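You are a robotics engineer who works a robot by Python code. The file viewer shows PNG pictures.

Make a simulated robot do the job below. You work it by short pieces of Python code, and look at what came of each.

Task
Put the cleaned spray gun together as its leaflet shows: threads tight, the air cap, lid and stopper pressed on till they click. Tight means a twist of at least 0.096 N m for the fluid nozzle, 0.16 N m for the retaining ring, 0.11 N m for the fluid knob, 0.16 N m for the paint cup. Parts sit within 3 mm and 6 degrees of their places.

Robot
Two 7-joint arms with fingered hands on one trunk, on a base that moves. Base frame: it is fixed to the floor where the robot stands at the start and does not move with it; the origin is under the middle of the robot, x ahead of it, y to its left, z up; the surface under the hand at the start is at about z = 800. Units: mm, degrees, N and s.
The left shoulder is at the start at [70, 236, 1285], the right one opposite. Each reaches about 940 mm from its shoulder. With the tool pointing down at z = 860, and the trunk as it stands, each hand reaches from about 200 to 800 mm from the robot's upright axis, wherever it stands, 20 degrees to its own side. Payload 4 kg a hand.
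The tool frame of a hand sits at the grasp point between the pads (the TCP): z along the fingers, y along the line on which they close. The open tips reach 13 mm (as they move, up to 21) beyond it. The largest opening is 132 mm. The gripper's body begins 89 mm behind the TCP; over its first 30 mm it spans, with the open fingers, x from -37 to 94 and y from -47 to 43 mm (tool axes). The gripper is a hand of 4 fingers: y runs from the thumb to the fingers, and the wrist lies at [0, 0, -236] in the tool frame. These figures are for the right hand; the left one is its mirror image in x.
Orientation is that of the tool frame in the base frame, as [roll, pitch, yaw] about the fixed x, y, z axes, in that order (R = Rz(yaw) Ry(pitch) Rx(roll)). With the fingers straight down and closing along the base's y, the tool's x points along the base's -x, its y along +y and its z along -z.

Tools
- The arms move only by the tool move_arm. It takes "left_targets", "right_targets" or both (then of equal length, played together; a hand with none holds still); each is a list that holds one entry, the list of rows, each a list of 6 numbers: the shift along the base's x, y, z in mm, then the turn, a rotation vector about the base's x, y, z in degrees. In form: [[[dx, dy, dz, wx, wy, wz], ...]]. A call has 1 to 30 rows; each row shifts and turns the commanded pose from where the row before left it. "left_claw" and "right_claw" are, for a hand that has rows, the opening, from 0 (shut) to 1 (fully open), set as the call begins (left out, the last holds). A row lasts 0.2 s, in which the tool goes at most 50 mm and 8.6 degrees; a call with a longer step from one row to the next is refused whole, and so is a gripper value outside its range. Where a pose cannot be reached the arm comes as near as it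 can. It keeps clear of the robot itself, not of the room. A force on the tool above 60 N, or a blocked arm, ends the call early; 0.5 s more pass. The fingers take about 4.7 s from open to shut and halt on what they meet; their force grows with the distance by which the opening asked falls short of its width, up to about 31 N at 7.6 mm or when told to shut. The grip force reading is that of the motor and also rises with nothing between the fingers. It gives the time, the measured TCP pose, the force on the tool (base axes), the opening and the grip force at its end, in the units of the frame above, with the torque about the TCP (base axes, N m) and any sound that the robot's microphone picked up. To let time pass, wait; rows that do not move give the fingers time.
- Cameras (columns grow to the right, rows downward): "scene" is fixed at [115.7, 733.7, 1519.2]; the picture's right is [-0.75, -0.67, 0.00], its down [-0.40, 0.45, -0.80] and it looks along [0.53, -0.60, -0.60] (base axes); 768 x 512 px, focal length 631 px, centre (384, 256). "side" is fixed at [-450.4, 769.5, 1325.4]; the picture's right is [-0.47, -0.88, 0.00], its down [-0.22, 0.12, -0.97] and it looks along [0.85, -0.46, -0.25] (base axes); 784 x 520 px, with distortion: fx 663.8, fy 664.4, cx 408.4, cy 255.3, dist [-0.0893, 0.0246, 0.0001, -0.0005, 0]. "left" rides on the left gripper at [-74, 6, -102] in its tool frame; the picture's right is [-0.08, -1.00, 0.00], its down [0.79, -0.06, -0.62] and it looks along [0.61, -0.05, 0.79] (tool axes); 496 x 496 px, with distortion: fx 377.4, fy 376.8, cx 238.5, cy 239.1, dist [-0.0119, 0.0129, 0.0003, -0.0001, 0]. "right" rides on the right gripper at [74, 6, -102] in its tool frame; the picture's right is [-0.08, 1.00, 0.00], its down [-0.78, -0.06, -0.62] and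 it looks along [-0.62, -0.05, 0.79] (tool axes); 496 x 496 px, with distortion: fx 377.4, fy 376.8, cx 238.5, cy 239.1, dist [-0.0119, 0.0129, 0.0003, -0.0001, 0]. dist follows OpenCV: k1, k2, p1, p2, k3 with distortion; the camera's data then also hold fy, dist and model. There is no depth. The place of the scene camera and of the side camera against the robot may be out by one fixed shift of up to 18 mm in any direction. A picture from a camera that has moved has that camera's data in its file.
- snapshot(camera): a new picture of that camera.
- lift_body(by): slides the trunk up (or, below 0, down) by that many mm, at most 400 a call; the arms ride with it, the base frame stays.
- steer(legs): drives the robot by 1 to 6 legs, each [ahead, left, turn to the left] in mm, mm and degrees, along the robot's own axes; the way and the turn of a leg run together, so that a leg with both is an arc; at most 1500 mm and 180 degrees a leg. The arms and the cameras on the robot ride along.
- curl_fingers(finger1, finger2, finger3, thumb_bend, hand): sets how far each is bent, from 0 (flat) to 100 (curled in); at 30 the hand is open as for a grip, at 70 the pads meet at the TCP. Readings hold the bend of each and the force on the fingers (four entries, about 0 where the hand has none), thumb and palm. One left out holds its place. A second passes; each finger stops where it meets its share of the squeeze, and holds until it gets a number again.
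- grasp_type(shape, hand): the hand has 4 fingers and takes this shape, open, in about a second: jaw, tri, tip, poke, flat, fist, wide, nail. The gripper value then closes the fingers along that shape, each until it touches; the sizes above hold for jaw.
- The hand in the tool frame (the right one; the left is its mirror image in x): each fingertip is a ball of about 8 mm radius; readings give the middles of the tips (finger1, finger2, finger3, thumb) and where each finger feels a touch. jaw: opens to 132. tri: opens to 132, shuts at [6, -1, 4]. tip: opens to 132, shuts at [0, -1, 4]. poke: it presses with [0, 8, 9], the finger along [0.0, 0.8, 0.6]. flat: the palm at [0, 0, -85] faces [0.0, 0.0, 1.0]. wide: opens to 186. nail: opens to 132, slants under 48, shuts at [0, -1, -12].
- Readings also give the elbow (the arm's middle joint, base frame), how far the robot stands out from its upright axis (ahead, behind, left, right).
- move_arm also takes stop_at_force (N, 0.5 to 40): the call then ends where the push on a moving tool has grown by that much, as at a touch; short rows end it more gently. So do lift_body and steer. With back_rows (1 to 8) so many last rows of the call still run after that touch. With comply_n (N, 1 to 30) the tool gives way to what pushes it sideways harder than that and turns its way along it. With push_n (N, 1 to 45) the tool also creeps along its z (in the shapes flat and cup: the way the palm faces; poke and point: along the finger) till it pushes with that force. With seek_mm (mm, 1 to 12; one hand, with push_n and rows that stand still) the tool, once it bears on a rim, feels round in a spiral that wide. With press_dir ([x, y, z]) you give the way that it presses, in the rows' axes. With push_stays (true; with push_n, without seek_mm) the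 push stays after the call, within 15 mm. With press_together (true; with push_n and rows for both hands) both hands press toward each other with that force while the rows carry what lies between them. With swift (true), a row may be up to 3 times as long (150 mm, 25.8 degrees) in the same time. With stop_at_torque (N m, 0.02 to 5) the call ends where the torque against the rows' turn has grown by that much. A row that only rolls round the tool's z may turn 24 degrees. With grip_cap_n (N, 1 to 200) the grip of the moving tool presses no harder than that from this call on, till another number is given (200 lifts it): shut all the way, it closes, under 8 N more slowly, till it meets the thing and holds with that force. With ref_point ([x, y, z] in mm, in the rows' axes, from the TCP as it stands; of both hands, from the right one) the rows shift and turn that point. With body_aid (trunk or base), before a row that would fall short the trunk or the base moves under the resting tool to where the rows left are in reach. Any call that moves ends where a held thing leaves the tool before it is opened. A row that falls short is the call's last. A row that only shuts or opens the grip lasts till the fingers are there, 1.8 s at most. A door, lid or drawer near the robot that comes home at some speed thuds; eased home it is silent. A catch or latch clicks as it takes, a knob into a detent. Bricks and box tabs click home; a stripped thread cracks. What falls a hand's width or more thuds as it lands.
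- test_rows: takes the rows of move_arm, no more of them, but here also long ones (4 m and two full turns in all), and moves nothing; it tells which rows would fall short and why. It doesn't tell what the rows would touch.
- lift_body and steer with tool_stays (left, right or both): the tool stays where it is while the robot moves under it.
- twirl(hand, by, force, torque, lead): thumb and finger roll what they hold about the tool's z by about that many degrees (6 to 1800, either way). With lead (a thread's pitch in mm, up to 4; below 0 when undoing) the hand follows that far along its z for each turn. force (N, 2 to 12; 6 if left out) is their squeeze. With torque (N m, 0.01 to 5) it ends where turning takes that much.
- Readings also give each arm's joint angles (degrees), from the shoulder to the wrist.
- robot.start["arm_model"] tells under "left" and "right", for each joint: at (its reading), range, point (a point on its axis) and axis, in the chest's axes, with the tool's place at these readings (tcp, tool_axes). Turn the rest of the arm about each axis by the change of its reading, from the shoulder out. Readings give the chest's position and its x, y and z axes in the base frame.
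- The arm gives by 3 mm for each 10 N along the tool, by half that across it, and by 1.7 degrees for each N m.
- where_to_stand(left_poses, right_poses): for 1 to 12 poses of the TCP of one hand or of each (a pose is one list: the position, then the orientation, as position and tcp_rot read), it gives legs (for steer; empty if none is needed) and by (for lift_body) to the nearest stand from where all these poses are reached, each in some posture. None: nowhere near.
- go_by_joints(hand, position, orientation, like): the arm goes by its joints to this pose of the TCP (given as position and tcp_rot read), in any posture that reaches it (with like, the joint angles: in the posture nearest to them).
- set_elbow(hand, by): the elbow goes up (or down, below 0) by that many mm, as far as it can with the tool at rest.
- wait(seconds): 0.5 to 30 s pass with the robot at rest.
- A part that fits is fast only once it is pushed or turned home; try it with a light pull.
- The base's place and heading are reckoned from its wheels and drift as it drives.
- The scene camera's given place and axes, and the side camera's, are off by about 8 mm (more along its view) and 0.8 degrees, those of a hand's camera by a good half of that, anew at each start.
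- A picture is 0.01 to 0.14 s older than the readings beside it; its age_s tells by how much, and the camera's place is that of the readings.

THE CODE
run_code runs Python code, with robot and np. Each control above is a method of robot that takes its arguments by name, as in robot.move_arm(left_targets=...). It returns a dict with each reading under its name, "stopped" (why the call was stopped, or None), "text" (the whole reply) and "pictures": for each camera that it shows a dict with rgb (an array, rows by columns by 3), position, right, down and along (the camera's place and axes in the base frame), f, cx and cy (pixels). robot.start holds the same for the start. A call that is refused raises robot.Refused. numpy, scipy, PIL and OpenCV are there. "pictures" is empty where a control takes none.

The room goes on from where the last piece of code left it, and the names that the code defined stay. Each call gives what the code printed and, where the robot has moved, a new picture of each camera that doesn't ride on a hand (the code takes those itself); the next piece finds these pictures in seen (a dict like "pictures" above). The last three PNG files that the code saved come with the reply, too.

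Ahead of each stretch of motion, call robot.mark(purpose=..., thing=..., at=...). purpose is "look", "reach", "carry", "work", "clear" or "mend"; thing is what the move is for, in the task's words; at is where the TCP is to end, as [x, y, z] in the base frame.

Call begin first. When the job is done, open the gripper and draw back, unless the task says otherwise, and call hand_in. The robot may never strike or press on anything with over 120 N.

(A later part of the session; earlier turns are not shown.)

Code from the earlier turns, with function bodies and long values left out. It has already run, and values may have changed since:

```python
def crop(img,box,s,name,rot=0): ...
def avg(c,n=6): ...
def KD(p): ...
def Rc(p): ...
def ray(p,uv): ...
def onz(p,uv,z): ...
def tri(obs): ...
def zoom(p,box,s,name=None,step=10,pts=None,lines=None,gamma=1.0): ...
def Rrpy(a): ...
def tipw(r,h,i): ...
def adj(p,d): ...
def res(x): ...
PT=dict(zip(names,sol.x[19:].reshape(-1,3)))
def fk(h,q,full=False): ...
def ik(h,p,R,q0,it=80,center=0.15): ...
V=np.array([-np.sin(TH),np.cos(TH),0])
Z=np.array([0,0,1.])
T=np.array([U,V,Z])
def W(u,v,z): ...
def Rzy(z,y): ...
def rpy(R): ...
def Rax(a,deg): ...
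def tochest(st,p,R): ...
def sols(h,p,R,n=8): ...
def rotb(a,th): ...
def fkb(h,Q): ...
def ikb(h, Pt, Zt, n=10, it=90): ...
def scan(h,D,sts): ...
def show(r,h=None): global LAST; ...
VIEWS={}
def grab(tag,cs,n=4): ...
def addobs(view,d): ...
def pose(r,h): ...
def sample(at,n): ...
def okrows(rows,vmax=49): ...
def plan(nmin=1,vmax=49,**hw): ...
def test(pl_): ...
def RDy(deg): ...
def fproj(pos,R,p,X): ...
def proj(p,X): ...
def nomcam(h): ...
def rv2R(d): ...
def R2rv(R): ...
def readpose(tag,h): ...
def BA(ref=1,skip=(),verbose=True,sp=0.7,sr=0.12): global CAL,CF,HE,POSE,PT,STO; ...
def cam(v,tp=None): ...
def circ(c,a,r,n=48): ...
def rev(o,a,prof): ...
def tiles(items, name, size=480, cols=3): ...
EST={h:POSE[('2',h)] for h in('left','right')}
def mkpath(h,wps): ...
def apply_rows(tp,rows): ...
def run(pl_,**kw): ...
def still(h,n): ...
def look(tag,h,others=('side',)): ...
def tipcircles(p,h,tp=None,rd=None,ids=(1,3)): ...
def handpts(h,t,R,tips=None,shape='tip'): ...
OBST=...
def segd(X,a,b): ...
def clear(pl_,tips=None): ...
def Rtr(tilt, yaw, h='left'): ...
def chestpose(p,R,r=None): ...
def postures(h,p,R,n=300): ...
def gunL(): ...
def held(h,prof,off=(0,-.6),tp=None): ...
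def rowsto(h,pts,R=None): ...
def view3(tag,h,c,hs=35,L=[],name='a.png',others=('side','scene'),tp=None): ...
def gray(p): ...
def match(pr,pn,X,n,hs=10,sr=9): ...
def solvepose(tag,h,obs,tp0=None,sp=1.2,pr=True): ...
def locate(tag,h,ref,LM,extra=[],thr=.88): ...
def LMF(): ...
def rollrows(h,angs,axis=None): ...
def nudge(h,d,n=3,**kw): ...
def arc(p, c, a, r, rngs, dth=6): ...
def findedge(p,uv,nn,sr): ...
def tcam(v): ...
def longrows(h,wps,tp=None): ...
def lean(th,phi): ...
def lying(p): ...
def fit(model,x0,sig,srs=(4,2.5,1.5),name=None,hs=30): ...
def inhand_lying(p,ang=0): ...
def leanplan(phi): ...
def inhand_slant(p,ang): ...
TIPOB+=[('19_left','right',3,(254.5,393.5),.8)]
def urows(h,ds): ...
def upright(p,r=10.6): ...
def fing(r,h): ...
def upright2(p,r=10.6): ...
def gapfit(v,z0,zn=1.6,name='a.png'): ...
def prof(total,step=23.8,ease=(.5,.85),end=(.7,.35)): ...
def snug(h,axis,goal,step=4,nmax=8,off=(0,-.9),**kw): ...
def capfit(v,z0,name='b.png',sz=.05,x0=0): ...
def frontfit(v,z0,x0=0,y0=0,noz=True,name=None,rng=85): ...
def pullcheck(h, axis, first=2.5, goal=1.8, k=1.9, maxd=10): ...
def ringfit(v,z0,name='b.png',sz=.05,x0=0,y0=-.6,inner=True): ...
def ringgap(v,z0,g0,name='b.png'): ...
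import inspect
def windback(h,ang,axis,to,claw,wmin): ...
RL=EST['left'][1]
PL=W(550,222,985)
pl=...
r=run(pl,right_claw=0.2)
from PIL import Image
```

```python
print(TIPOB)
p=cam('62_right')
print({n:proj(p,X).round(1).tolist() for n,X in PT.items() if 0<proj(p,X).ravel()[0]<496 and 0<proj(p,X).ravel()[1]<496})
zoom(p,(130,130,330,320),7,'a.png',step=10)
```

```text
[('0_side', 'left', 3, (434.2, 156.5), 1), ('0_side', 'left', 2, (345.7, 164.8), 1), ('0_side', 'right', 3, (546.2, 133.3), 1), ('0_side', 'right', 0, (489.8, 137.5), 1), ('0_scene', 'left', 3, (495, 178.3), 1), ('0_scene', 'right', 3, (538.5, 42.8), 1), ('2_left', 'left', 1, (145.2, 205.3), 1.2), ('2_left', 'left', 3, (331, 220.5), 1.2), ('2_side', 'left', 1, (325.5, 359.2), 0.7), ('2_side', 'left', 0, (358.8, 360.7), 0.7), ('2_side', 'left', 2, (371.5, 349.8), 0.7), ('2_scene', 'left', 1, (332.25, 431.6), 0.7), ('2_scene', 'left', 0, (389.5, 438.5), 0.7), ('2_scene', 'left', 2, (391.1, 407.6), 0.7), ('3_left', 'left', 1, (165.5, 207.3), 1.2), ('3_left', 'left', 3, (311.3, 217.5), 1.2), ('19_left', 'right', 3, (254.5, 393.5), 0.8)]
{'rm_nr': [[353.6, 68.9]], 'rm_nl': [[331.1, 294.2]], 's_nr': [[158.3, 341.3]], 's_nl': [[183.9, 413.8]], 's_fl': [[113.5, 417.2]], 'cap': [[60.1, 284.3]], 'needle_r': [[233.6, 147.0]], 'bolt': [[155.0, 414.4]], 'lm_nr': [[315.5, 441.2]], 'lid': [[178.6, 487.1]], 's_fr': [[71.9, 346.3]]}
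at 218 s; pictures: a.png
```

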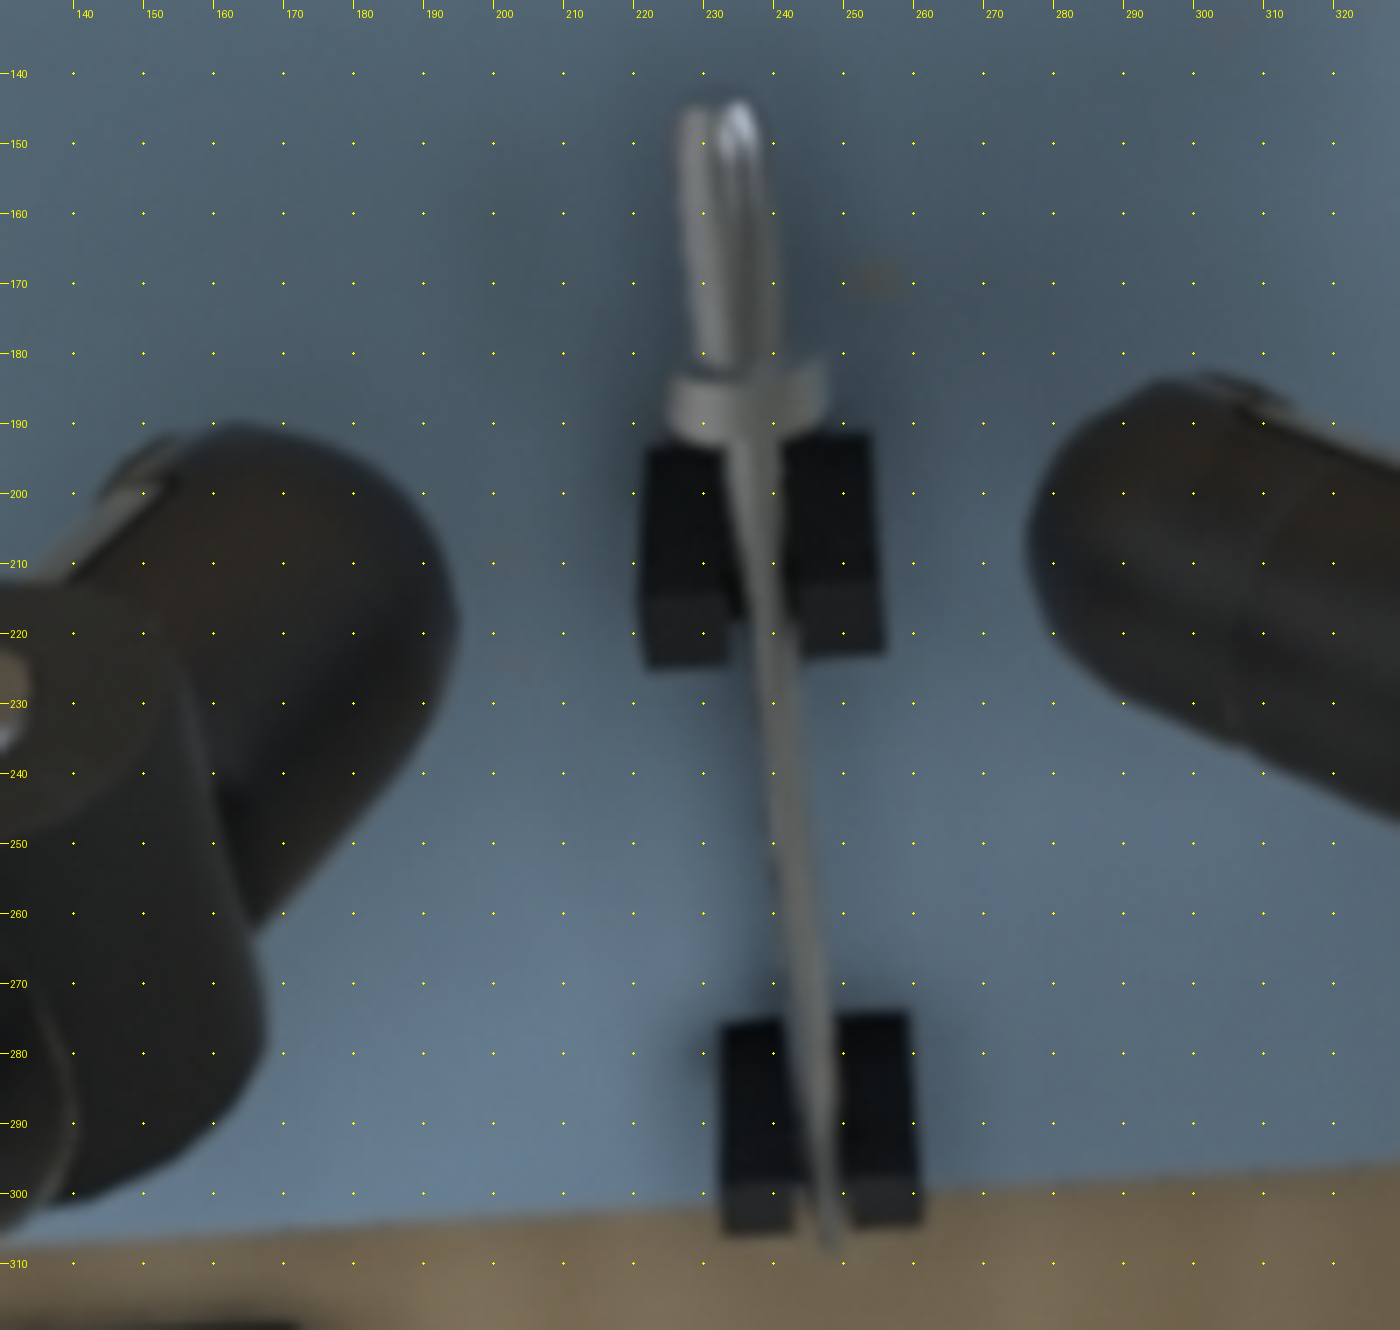

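```python
def marks(view,names,name,hp=12,extra={}):
    p=cam(view); D={n:PT[n] for n in names}; D.update(extra); N=len(D); cols=4; size=360
    out=Image.new('RGB',(size*cols,size*((N+cols-1)//cols)))
    for i,(n,X) in enumerate(D.items()):
        uv=proj(p,X)[0]; u,v=np.round(uv).astype(int); print(n,uv.round(1))
        out.paste(zoom(p,(u-hp,v-hp,u+hp,v+hp),size/(2*hp),step=5,pts=[uv]),(size*(i%cols),size*(i//cols)))
    out.save(name)
marks('62_right',['rm_nr','rm_nl','s_nr','s_nl','lm_nr','lid','needle_r','bolt'],'a.png')
p=cam('62_left'); t,R=EST['right']; tips=np.array(LAST['right_fingertips'])
zoom(p,(320,20,490,220),7,'b.png',pts=list(proj(p,np.array([PT['rm_nr'],PT['rm_nl'],PT['s_nr'],PT['needle_r'],t+R@tips[1],t+R@tips[3],W(589,0,820.4)]))))
print(proj(p,np.array([PT['rm_nr'],PT['rm_nl'],PT['s_nr'],PT['needle_r'],t+R@tips[1],t+R@tips[3],W(589,0,820.4)])))
marks('62_left',['rm_nr','rm_nl','s_nr','s_nl','rm_fl','inlet','needle_r'],'c.png',extra={'rear':W(678.9,86.9,960.5)})
```

```text
rm_nr [353.6  68.9]
rm_nl [331.1 294.2]
s_nr [158.3 341.3]
s_nl [183.9 413.8]
lm_nr [315.5 441.2]
lid [178.6 487.1]
needle_r [233.6 147. ]
bolt [155.  414.4]
[[414.81  33.24]
 [478.39  65.47]
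 [428.15 207.63]
 [390.21  88.17]
 [363.8   65.43]
 [351.25 108.8 ]
 [421.64 118.23]]
rm_nr [414.8  33.2]
rm_nl [478.4  65.5]
s_nr [428.1 207.6]
s_nl [484.6 285.7]
rm_fl [350.  363.7]
inlet [209.5 307.3]
needle_r [390.2  88.2]
rear [257.5 251.9]
at 218 s; pictures: a.png, b.png, c.png
```

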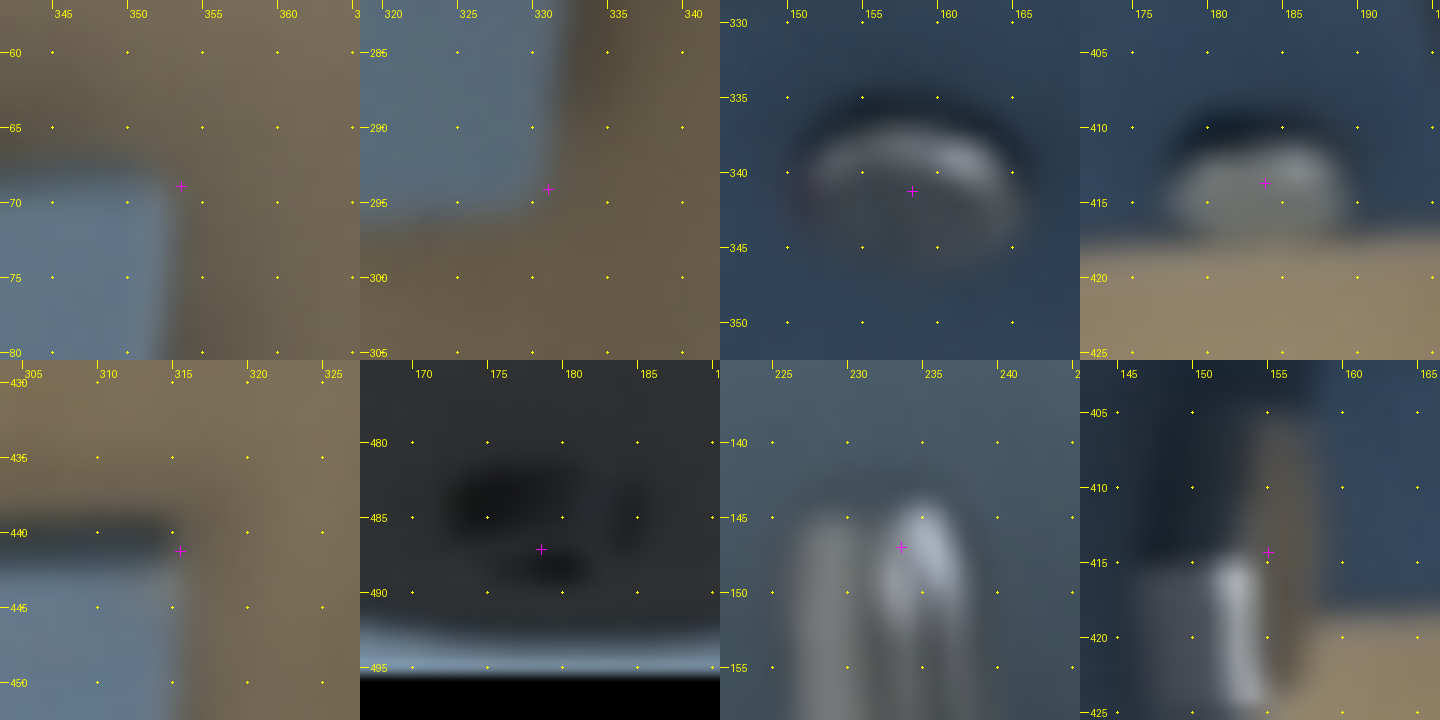

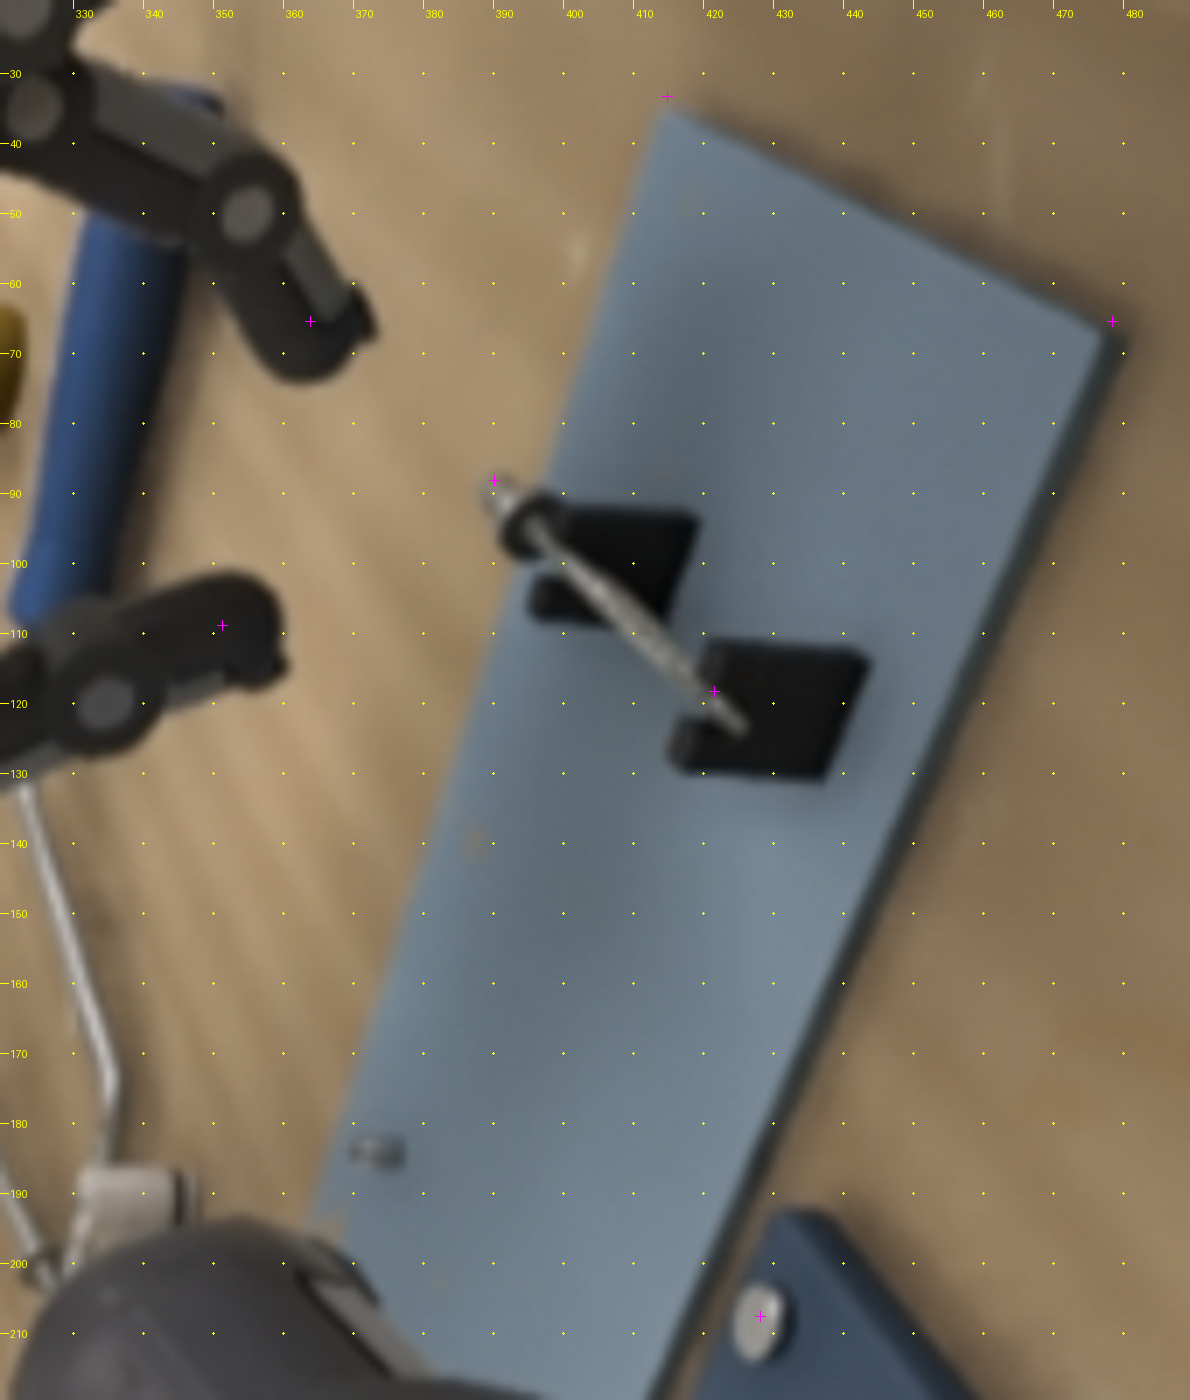

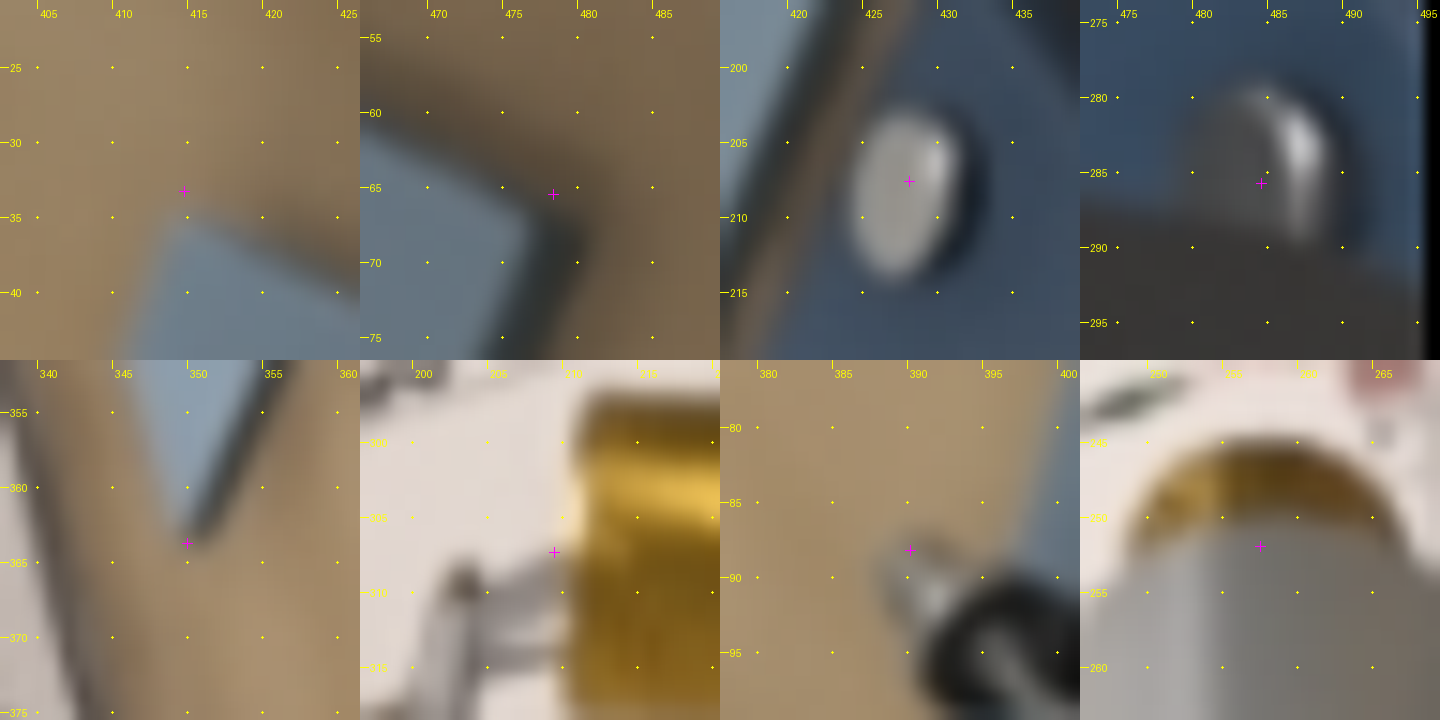

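```python
addobs('62_right',dict(rm_nr=(353.1,68.5),rm_nl=(330.8,295.4),s_nr=(158.3,342.3),s_nl=(183.4,414.9),lm_nr=(315.8,442.0),lid=(178.0,488.4),needle_r=(232.0,145.8),needle_t=(248.4,308.4),needle_c=(236.4,189.6)))
addobs('62_left',dict(rm_nr=(414.1,34.4),rm_nl=(477.3,66.9),s_nr=(427.5,208.6),rm_fl=(349.4,363.6),needle_r=(390.4,89.6),needle_t=(425.6,123.6),needle_c=(395.5,94.7)))
TIPOB+= [('62_right','right',1,(299.3,207.3),1.2),('62_right','right',3,(168.5,216.5),1.2),('62_left','right',1,(362.9,66.3),.7),('62_left','right',3,(351.8,109.3),.7)]
BA()
p=cam('62_right'); nr=PT['needle_r']; nd=PT['needle_t']-nr; print(np.linalg.norm(nd)); nd/=np.linalg.norm(nd); print(T@nd)
L=tipcircles(p,'right',POSE[('62','right')])+rev(nr,nd,[(0,2.5),(16,2.5),(16,5),(19,5),(19,1.75),(60,1.75),(94,.6)])
zoom(p,(130,130,330,320),7,'a.png',lines=[proj(p,l) for l in L])
```

```text
tip 2_left left 1 [0.44 1.41]
  tip 3_left left 1 [1.34 0.31]
  tip 62_right right 1 [ 0.18 -1.58]
cost 62.141030607638235 251 mat z 803.4574245984403 0.379987597523529
[[-8.35 -3.19 -7.31  0.04 -0.9   0.91]
 [ 5.68 -4.62 -5.44  0.29 -0.17  0.08]
 [ 1.65 -0.79 -1.12  0.19  0.04 -0.06]
 [-2.6  -0.36  2.25 -0.45 -0.55  0.15]]
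sd [0.32 0.26 0.42 0.07 0.06 0.07 0.46 0.38 0.58 0.1  0.09 0.1 ]
{0: array([-1.47,  0.2 ,  0.31]), 1: array([0., 0., 0.])}
('0', 'left') [-0.   -0.11 -0.12] [-0. -0.  0.] tcp [ 445.9   275.54 1220.58]
('0', 'right') [-0.01  0.12  0.21] [0.09 0.01 0.  ] tcp [ 550.85  -98.48 1230.9 ]
('1', 'left') [-0.07 -0.05 -0.56] [ 0.01 -0.08 -0.04] tcp [ 666.93  240.2  1219.96]
('1', 'right') [ 0.21 -0.05  0.01] [-0.01 -0.04 -0.01] tcp [ 803.54 -123.6  1230.61]
('11', 'left') [ 0.35 -0.47  0.23] [-0.07  0.03 -0.04] tcp [737.22 230.89 850.39]
('19', 'left') [-0.16  0.55 -0.13] [ 0.03 -0.05 -0.04] tcp [586.32 343.83 834.31]
('19', 'right') [-0.16 -0.03 -0.03] [-0.  0. -0.] tcp [ 587.9  -261.22 1080.23]
('2', 'left') [ 0.05 -0.37 -0.1 ] [0.04 0.   0.07] tcp [587.49 336.81 893.24]
('2', 'right') [0.14 0.14 0.25] [ 0.08 -0.02  0.  ] tcp [ 587.43 -261.14 1081.42]
('3', 'left') [-0.66 -0.03 -0.24] [ 0. -0.  0.] tcp [587.86 335.47 822.86]
('39', 'left') [ 0.67 -0.5   0.63] [-0.07  0.01  0.02] tcp [684.93 -21.29 863.78]
('6', 'left') [0.8  0.2  0.05] [ 0.05  0.05 -0.  ] tcp [678.75 208.9  960.24]
('62', 'left') [-0.55  0.13 -0.13] [-0.    0.04  0.01] tcp [549.89 222.74 985.87]
('62', 'right') [-0.55  0.5  -0.01] [-0.07  0.01 -0.03] tcp [588.83 -80.64 861.39]
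{'rm_fr': [930.3, -107.2, 803.4], 'rm_fl': [929.5, 22.3, 803.5], 'rm_nr': [540.0, -108.8, 803.4], 'rm_nl': [539.5, 21.0, 803.5], 's_nr': [650.6, 48.7, 810.5], 's_nl': [650.2, 144.9, 810.5], 's_fl': [708.4, 145.2, 810.7], 'cap': [684.7, -21.0, 824.3], 'stopper': [780.1, -78.4, 825.1], 'needle_r': [589.7, -87.5, 819.6], 'ring': [879.1, -66.3, 819.5], 'bolt': [658.5, 94.2, 835.8], 'front': [679.1, 172.6, 960.4], 'inlet': [679.2, 149.0, 996.6], 'lm_fr': [929.7, 222.9, 803.5], 'lm_fl': [928.5, 382.2, 803.4], 'lm_nr': [539.0, 221.6, 803.4], 'lid': [677.3, 277.6, 818.9], 'knob': [574.5, 259.5, 842.8], 'nozzle': [588.5, 336.4, 832.8], 'spring': [763.1, 336.4, 823.9], 'filter': [769.0, 262.0, 834.0], 'cup': [858.3, 338.0, 890.3], 'gm': [708.2, 442.2, 803.6], 'lm_nl': [538.6, 380.7, 803.5], 's_fr': [708.5, 48.9, 810.7], 'needle_t': [589.3, 9.8, 820.1], 'needle_c': [589.6, -67.7, 820.5]}
97.22311697747112
[-0.    1.    0.01]
at 218 s; pictures: a.png
```

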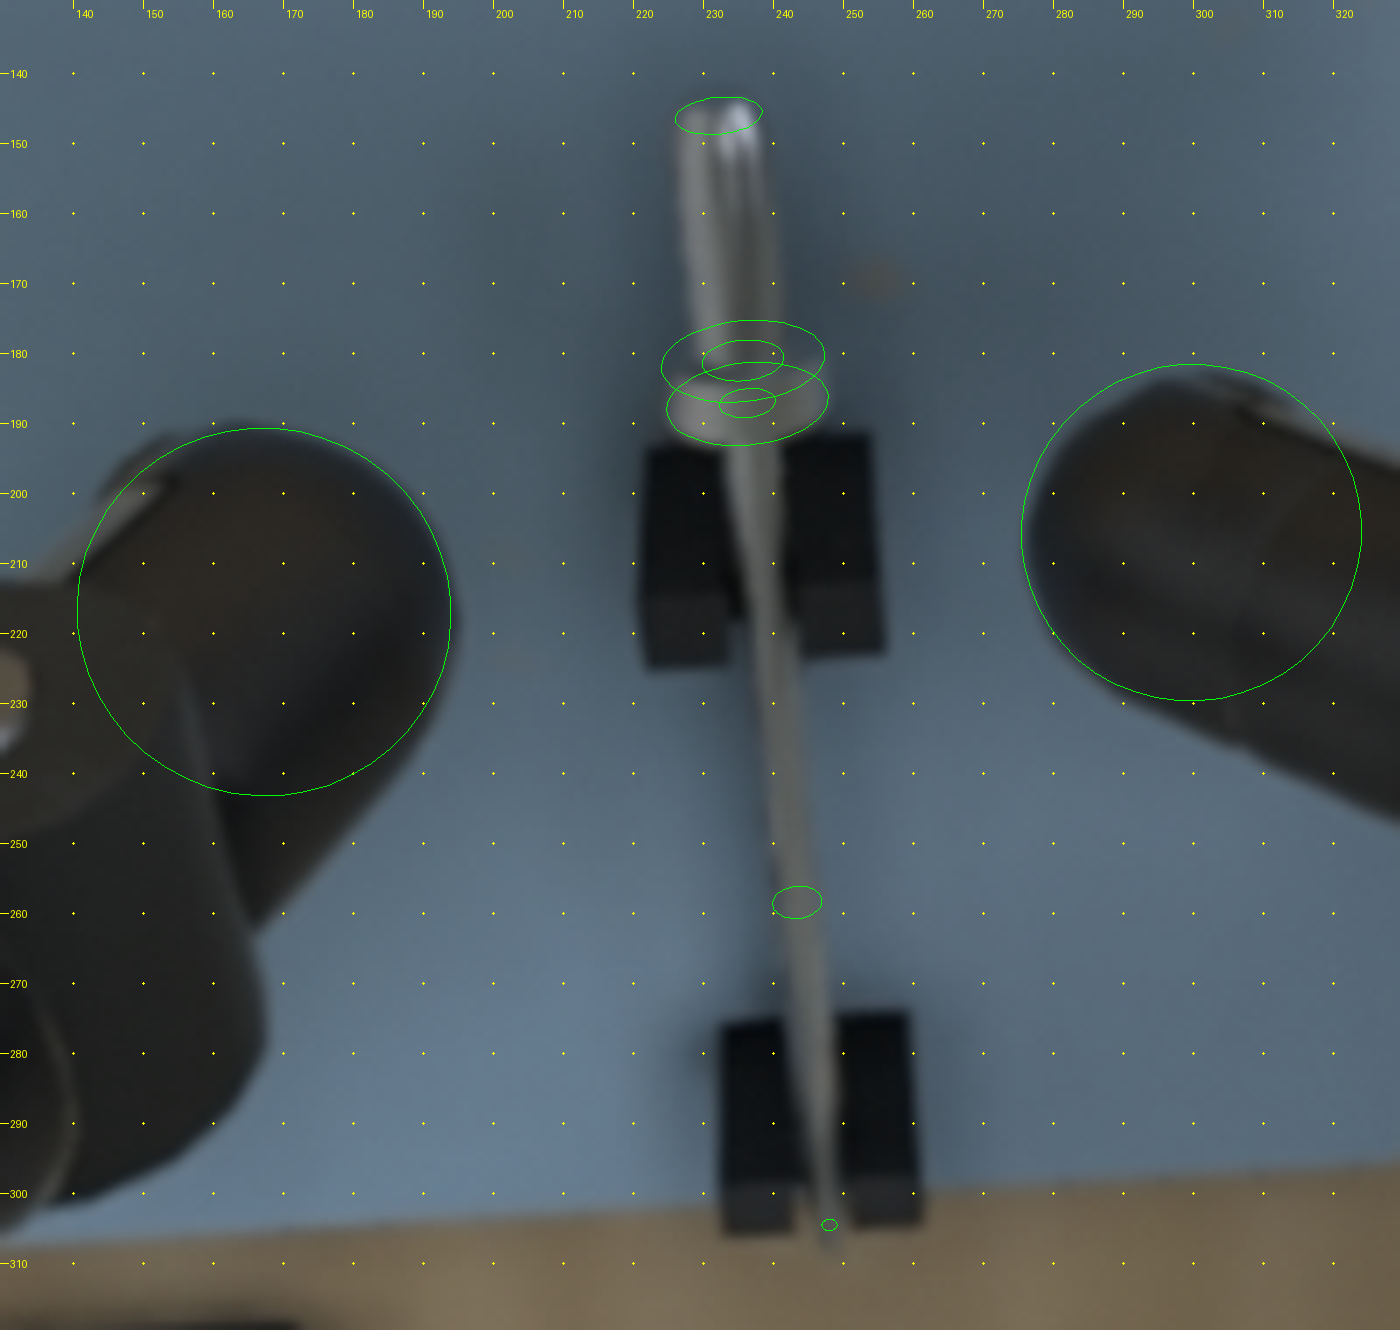

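```python
EST['right']=POSE[('62','right')]; EST['left']=POSE[('62','left')]
RN=RDy(90)
pl=plan(nmin=4,right=[(W(589.2,-79.8,824.5),RN)]); test(pl)
r=run(pl,right_claw=0.13)
look('63','right',('left',)); fing(r,'right')
LMN={'rm_nr':(PT['rm_nr'],Z,7),'rm_nl':(PT['rm_nl'],Z,8),'s_nr':(PT['s_nr'],Z,7),'s_nl':(PT['s_nl'],Z,8),'lm_nr':(PT['lm_nr'],Z,12),'needle_r':(PT['needle_r'],Z,4),'needle_c':(PT['needle_c'],Z,5)}
tp=locate('63','right','62_right',LMN)
NP=[(0,2.5),(16,2.5),(16,5),(19,5),(19,1.75),(60,1.75),(97,.6)]
nr=W(589.65,-87.3,820.0); nd=W(-.003,1,0)
p=cam('63_right'); pL=cam('63_left',POSE[('62','left')])
tiles([(p,W(589.6,-70,820),32,tipcircles(p,'right',tp)+rev(nr,nd,NP)),(pL,W(589.6,-75,820),40,tipcircles(pL,'right',tp)+rev(nr,nd,NP))],'a.png',size=740,cols=2)
```

```text
rows 4 every row is in reach
right fingertips at the last pose, as now bent (base frame): [[499.0, -14.0, 836.0], [573.0, 23.0, 820.0], [491.0, 31.0, 836.0], [617.0, 30.0, 821.0]]
t=219.3 right uvz=[587.94 -78.76 826.1 ] rpy=[179.9, 0.3, -79.8] F(uvz)=[ 0.07 -0.72  0.1 ] M(uvz)=[-0.005, 0.031, 0.0] w=16.4 gf=0.1 q=[99.8, -5.1, -128.4, 112.1, -49.6, -4.5, 16.9]
   stopped: None {"right joints allow a turn about the tool's z of": [160.0, -140.0]}
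   reading-prediction [-1.26  1.04  1.6 ] [0.3 0.1 0. ]
   look 63 read [588.55 -78.58 825.38] est [589.07 -79.7  824.66]
   tips [[23.1, 101.2, -9.6], [0.4, 16.0, 4.8], [-22.5, 101.7, -12.3], [0.3, -18.7, 4.2]] [2.0, 65.0, 1.0, 65.0] [0.0, 0.0, 0.1, 0.0, 0.0, 0.0]
   located 63 [588.99 -78.49 825.05] sd [0.13 0.18 0.32] drot [ 0.11  0.02 -0.04] {'rm_nr': [0.3, 0.4], 'rm_nl': [-0.2, -0.1], 's_nr': [0.2, 0.2], 's_nl': [0.1, 0.2], 'needle_c': [-0.5, -1.3]}
at 219 s; pictures: scene, side, a.png
```

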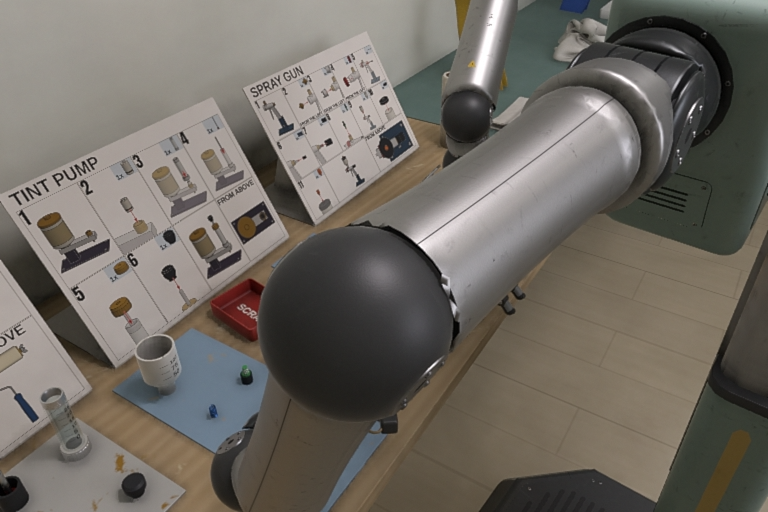

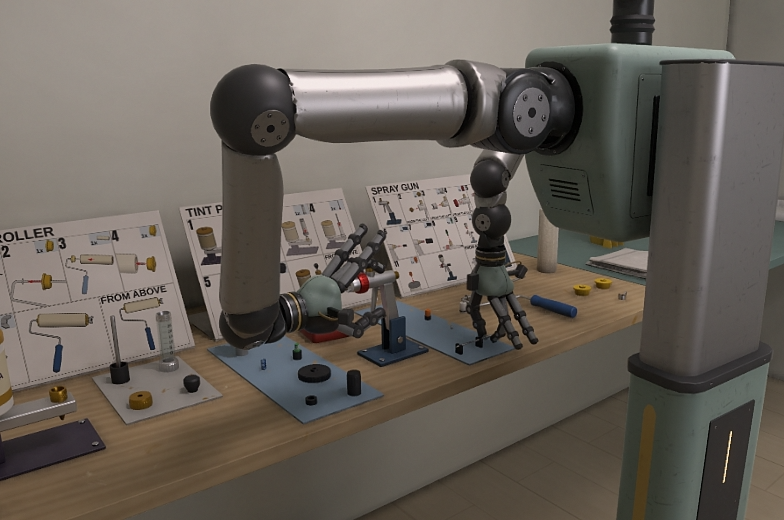

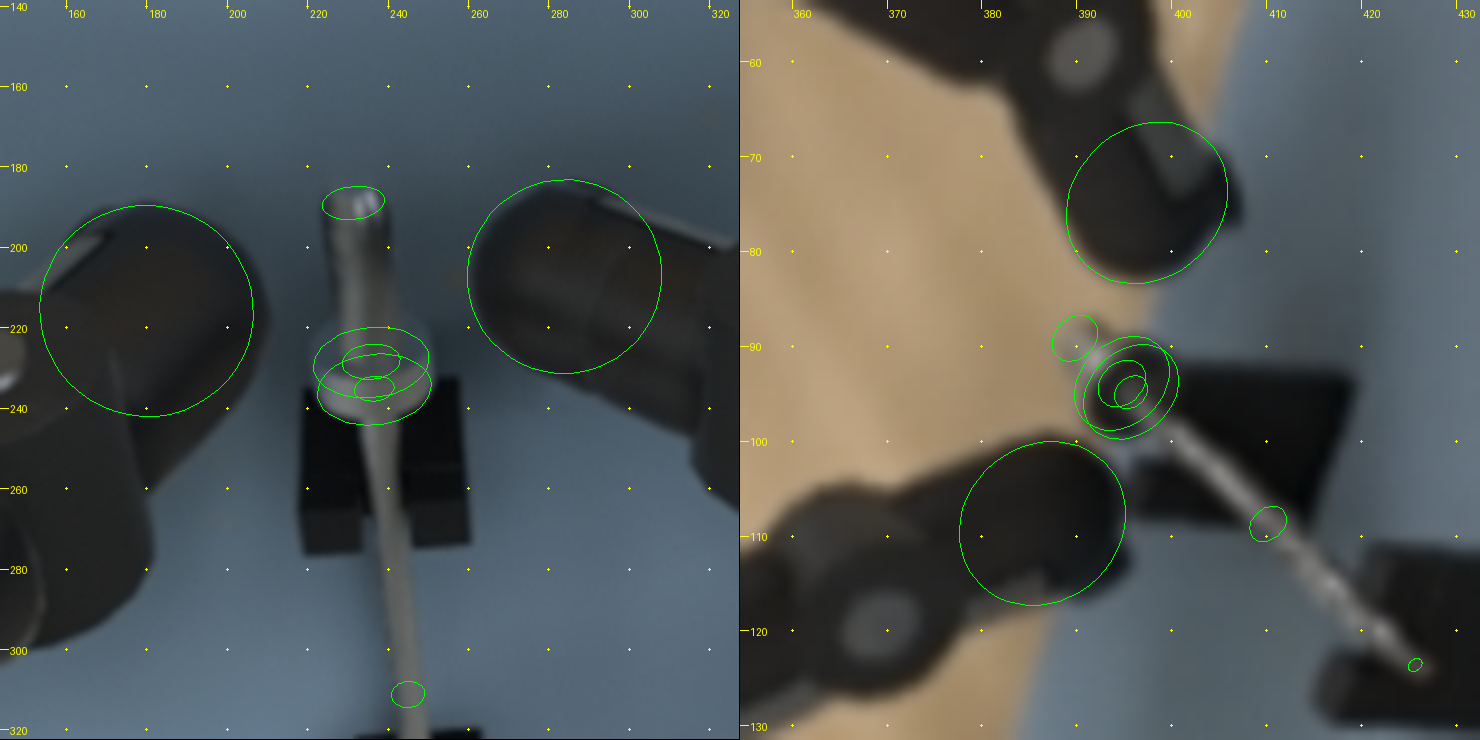

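```python
EST['right']=tp
r=nudge('right',(0,-1.2,-0.7),n=5,right_claw=0,grip_cap_n=15); fing(r,'right')
look('64','right',('left',))
tp=locate('64','right','62_right',{k:LMN[k] for k in ['rm_nr','rm_nl','s_nr','s_nl','lm_nr']})
p=cam('64_right'); pL=cam('64_left',POSE[('62','left')])
tiles([(p,W(589.6,-55,820),45,tipcircles(p,'right',tp)+rev(nr,nd,NP)),(pL,W(589.6,-75,820),40,tipcircles(pL,'right',tp)+rev(nr,nd,NP))],'a.png',size=740,cols=2)
```

```text
t=221.0 right uvz=[587.93 -79.98 825.5 ] rpy=[180.0, 0.2, -79.8] F(uvz)=[ 0.73  0.68 -1.  ] M(uvz)=[-0.004, -0.02, -0.04] w=1.8 gf=15.0 q=[99.7, -4.9, -128.5, 112.4, -49.6, -4.8, 17.0]
   stopped: None {'left_mean force': [0.01, 0.05, 0.16], 'right_mean force': [0.72, -0.07, 0.01], 'right_touch': [None, [-0.6, 1.9, 5.7], None, [-0.5, -3.0, 4.7]], "right joints allow a turn about the tool's z of": [160.0, -140.0]}
   reading-prediction [-1.06 -0.29  1.15] [-0.15 -0.14  0.08]
   meanF uvz [ 0.7  -0.2   0.01]
   tips [[23.0, 90.6, -2.2], [-0.2, 7.3, 5.2], [-22.9, 91.7, -2.8], [0.6, -10.0, 2.9]] [14.0, 70.0, 13.0, 69.0] [0.0, 12.7, 0.0, 0.0, 13.6, 0.1]
   look 64 read [588.95 -80.34 825.14] est [588.88 -79.72 824.46]
   located 64 [588.16 -79.77 824.58] sd [0.16 0.16 0.33] drot [ 0.03  0.01 -0.03] {'rm_nr': [-0.0, 0.1], 'rm_nl': [0.2, -0.1], 's_nr': [0.0, -0.2], 's_nl': [-0.2, 0.2]}
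at 221 s; pictures: scene, side, a.png
```

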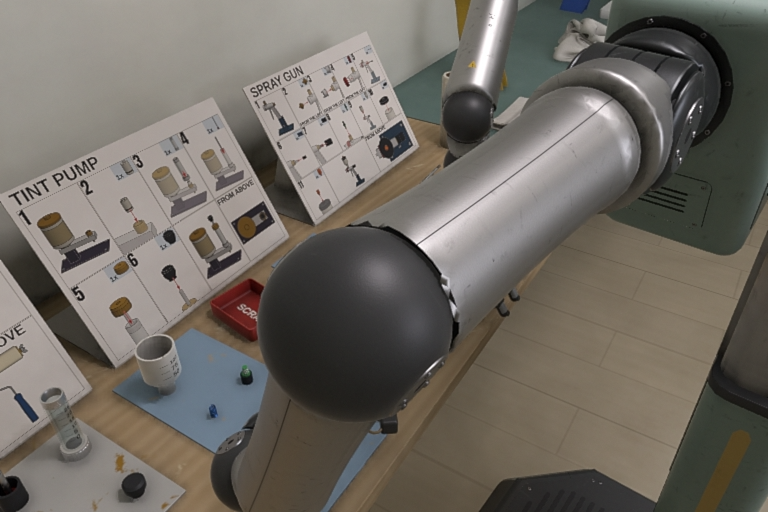

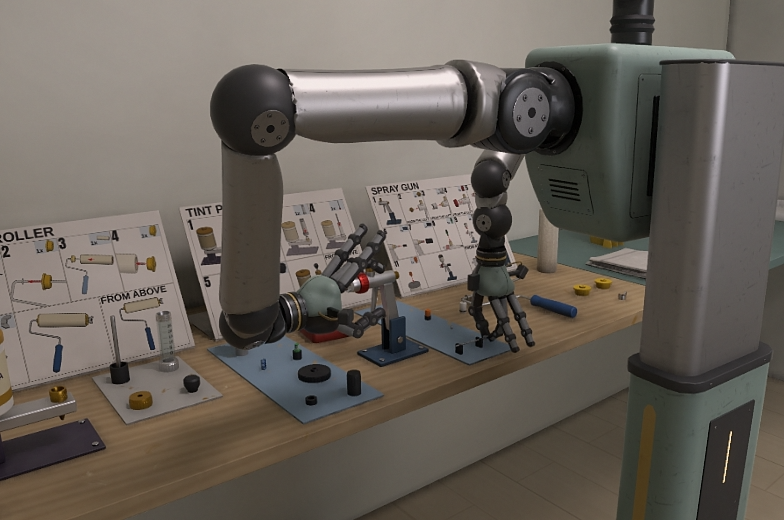

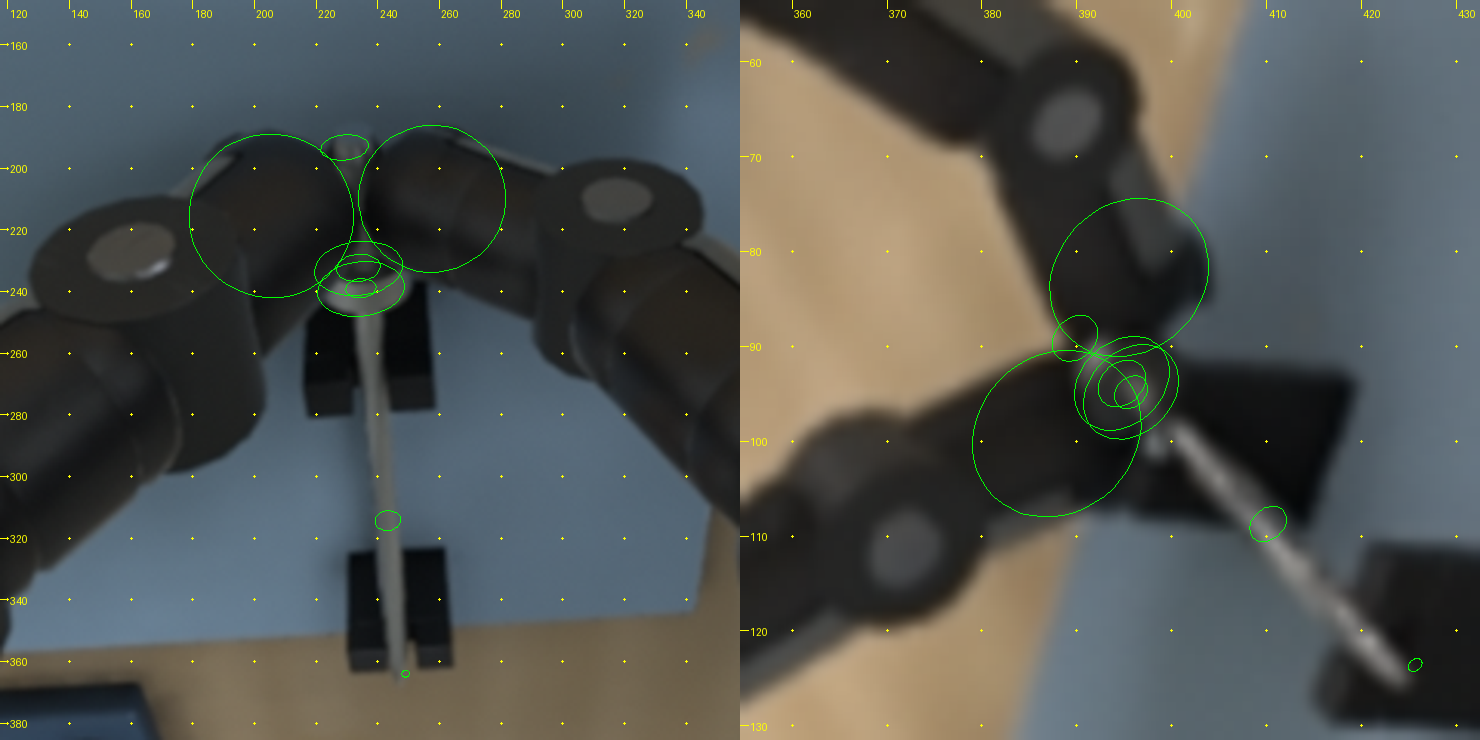

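```python
EST['right']=tp
robot.mark(purpose='carry',thing='needle',at=list(map(float,W(678,-18,965))))
r=run(urows('right',[(0.3,0,3),(0,0,7),(0,0,10),(0,0,10)])); fing(r,'right')
look('65','right',('left',))
tp=locate('65','right','62_right',{k:LMN[k] for k in ['rm_nr','rm_nl','s_nr','s_nl','lm_nr']})
t0,R0=POSE[('64','right')]; nrt=R0.T@(nr-t0); ndt=R0.T@nd
def needle(tp): return rev(tp[0]+tp[1]@nrt,tp[1]@ndt,NP)
p=cam('65_right'); pL=cam('65_left',POSE[('62','left')]); c=tp[0]+tp[1]@(nrt+45*ndt)
tiles([(p,c,45,needle(tp)),(pL,c,40,needle(tp))],'a.png',size=740,cols=2)
```

```text
t=222.3 right uvz=[590.29 -80.4  853.7 ] rpy=[180.0, 0.2, -79.8] F(uvz)=[-0.44  0.38  0.2 ] M(uvz)=[-0.039, 0.007, -0.02] w=1.8 gf=14.8 q=[103.2, -3.3, -125.6, 115.2, -51.4, -2.3, 18.3]
   stopped: None {'right_touch': [None, [0.0, 2.2, 5.1], None, [-0.1, -4.4, 5.3]], "right joints allow a turn about the tool's z of": [160.0, -170.0]}
   reading-prediction [ 1.83 -0.63 -0.88] [-0.07 -0.07  0.09]
   tips [[23.4, 77.9, 3.6], [-0.2, 7.3, 5.2], [-23.0, 78.8, 3.1], [0.6, -10.0, 2.9]] [26.0, 70.0, 25.0, 69.0] [0.0, 13.0, 0.0, 0.1, 13.1, 0.1]
   look 65 read [590.52 -81.09 854.7 ] est [588.64 -79.83 854.49]
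   located 65 [589.75 -80.45 854.36] sd [0.21 0.17 0.4 ] drot [ 0.03  0.01 -0.01] {'rm_nr': [-0.0, 0.0], 's_nr': [0.3, -0.1], 's_nl': [-0.2, 0.2], 'lm_nr': [-0.0, -0.0]}
at 222 s; pictures: scene, side, a.png
```

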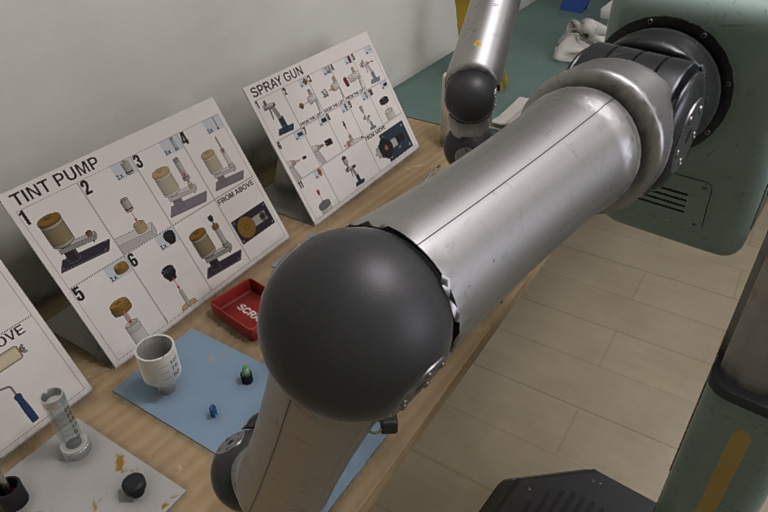

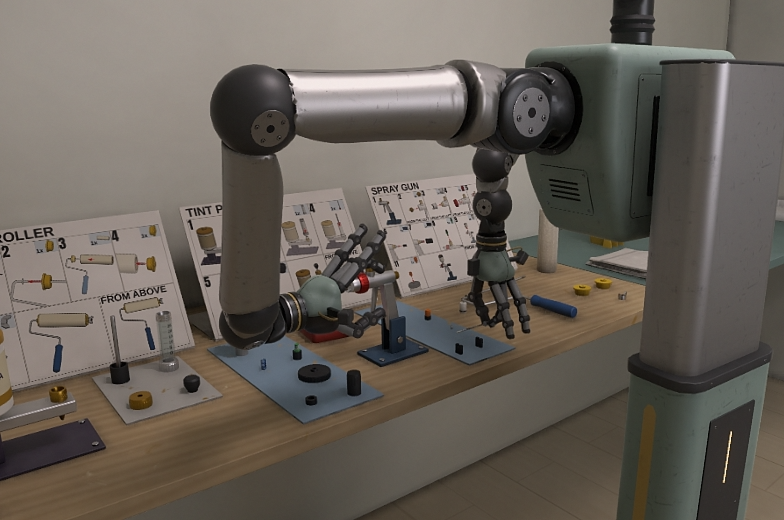

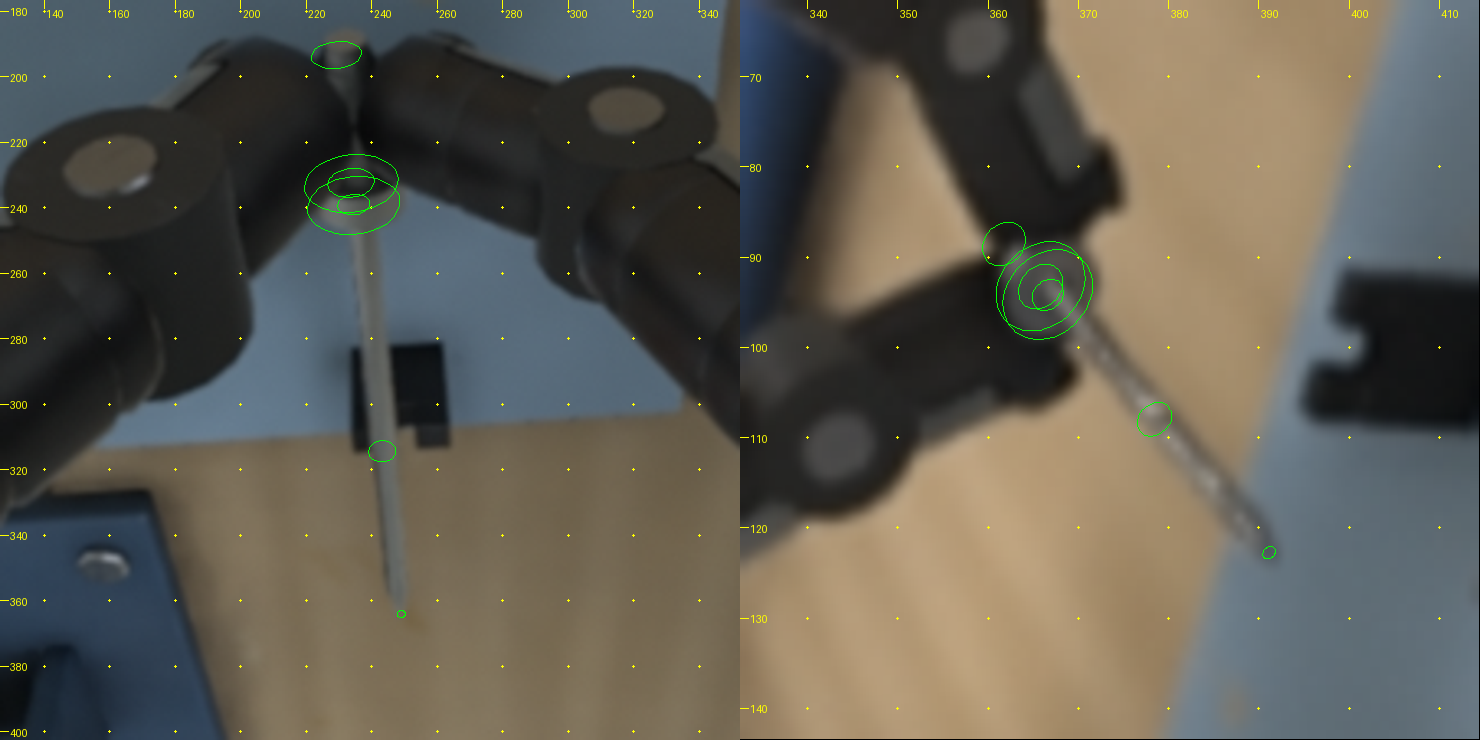

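```python
EST['right']=tp
REAR=W(679.1,86.9,960.4)
tipt=nrt+97*ndt; print(tipt)
P1=REAR-11*V-RN@tipt; print(T@P1)
pl=plan(nmin=7,right=[(W(615,-68,905),RN),(P1-14*V-W(12,0,6),RN),(P1,RN)]); test(pl); clear(pl)
pl2={'right_targets':[pl['right_targets'][0]+urows('right',[(0,30,0)]*3)['right_targets'][0]]}; test(pl2)
r=run(pl); fing(r,'right')
look('66','right',('left',))
tp=readpose('66','right')[:2]
p=cam('66_right'); pL=cam('66_left',POSE[('62','left')]); c=REAR-8*V
LR=rev(REAR,V,[(0,2),(0,7),(10,7),(10,12)])
tiles([(p,c,25,needle(tp)+LR),(pL,c,25,needle(tp)+LR),(p,c,25,[]),(pL,c,25,[])],'a.png',size=700,cols=2)
Image.fromarray(np.hstack([VIEWS['66_right']['rgb'],VIEWS['66_left']['rgb']])).resize((1488,744),Image.LANCZOS).save('b.png')
```

```text
[-89.45  -1.07   5.  ]
[678.03 -13.55 965.4 ]
rows 7 every row is in reach
right fingertips at the last pose, as now bent (base frame): [[597.0, 70.0, 962.0], [663.0, 106.0, 960.0], [588.0, 115.0, 962.0], [679.0, 109.0, 962.0]]
right clearance {'needle': (22, 0), 'table': (44, 0)}
rows 10 every row is in reach
right fingertips at the last pose, as now bent (base frame): [[581.0, 159.0, 962.0], [647.0, 194.0, 960.0], [572.0, 204.0, 962.0], [663.0, 197.0, 962.0]]
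t=224.2 right uvz=[678.27 -11.59 963.  ] rpy=[179.8, 0.2, -79.9] F(uvz)=[ 0.38 -0.17  0.2 ] M(uvz)=[-0.01, 0.002, -0.01] w=1.8 gf=14.9 q=[114.5, -8.3, -117.5, 98.0, -55.7, 19.9, 11.3]
   stopped: None {'right_touch': [None, [-0.5, 1.6, 5.3], None, [0.3, -2.9, 5.4]], "right joints allow a turn about the tool's z of": [170.0, -120.0]}
   reading-prediction [ 0.23  1.96 -2.4 ] [ 0.2  0.2 -0.1]
   tips [[22.8, 78.9, 3.3], [-0.2, 7.3, 5.2], [-23.0, 78.8, 3.1], [0.6, -10.0, 2.9]] [26.0, 70.0, 25.0, 69.0] [0.0, 12.9, 0.0, 0.0, 13.0, 0.0]
   look 66 read [678.77 -12.45 963.  ] est [678.12 -12.87 964.56]
at 224 s; pictures: scene, side, a.png, b.png
```

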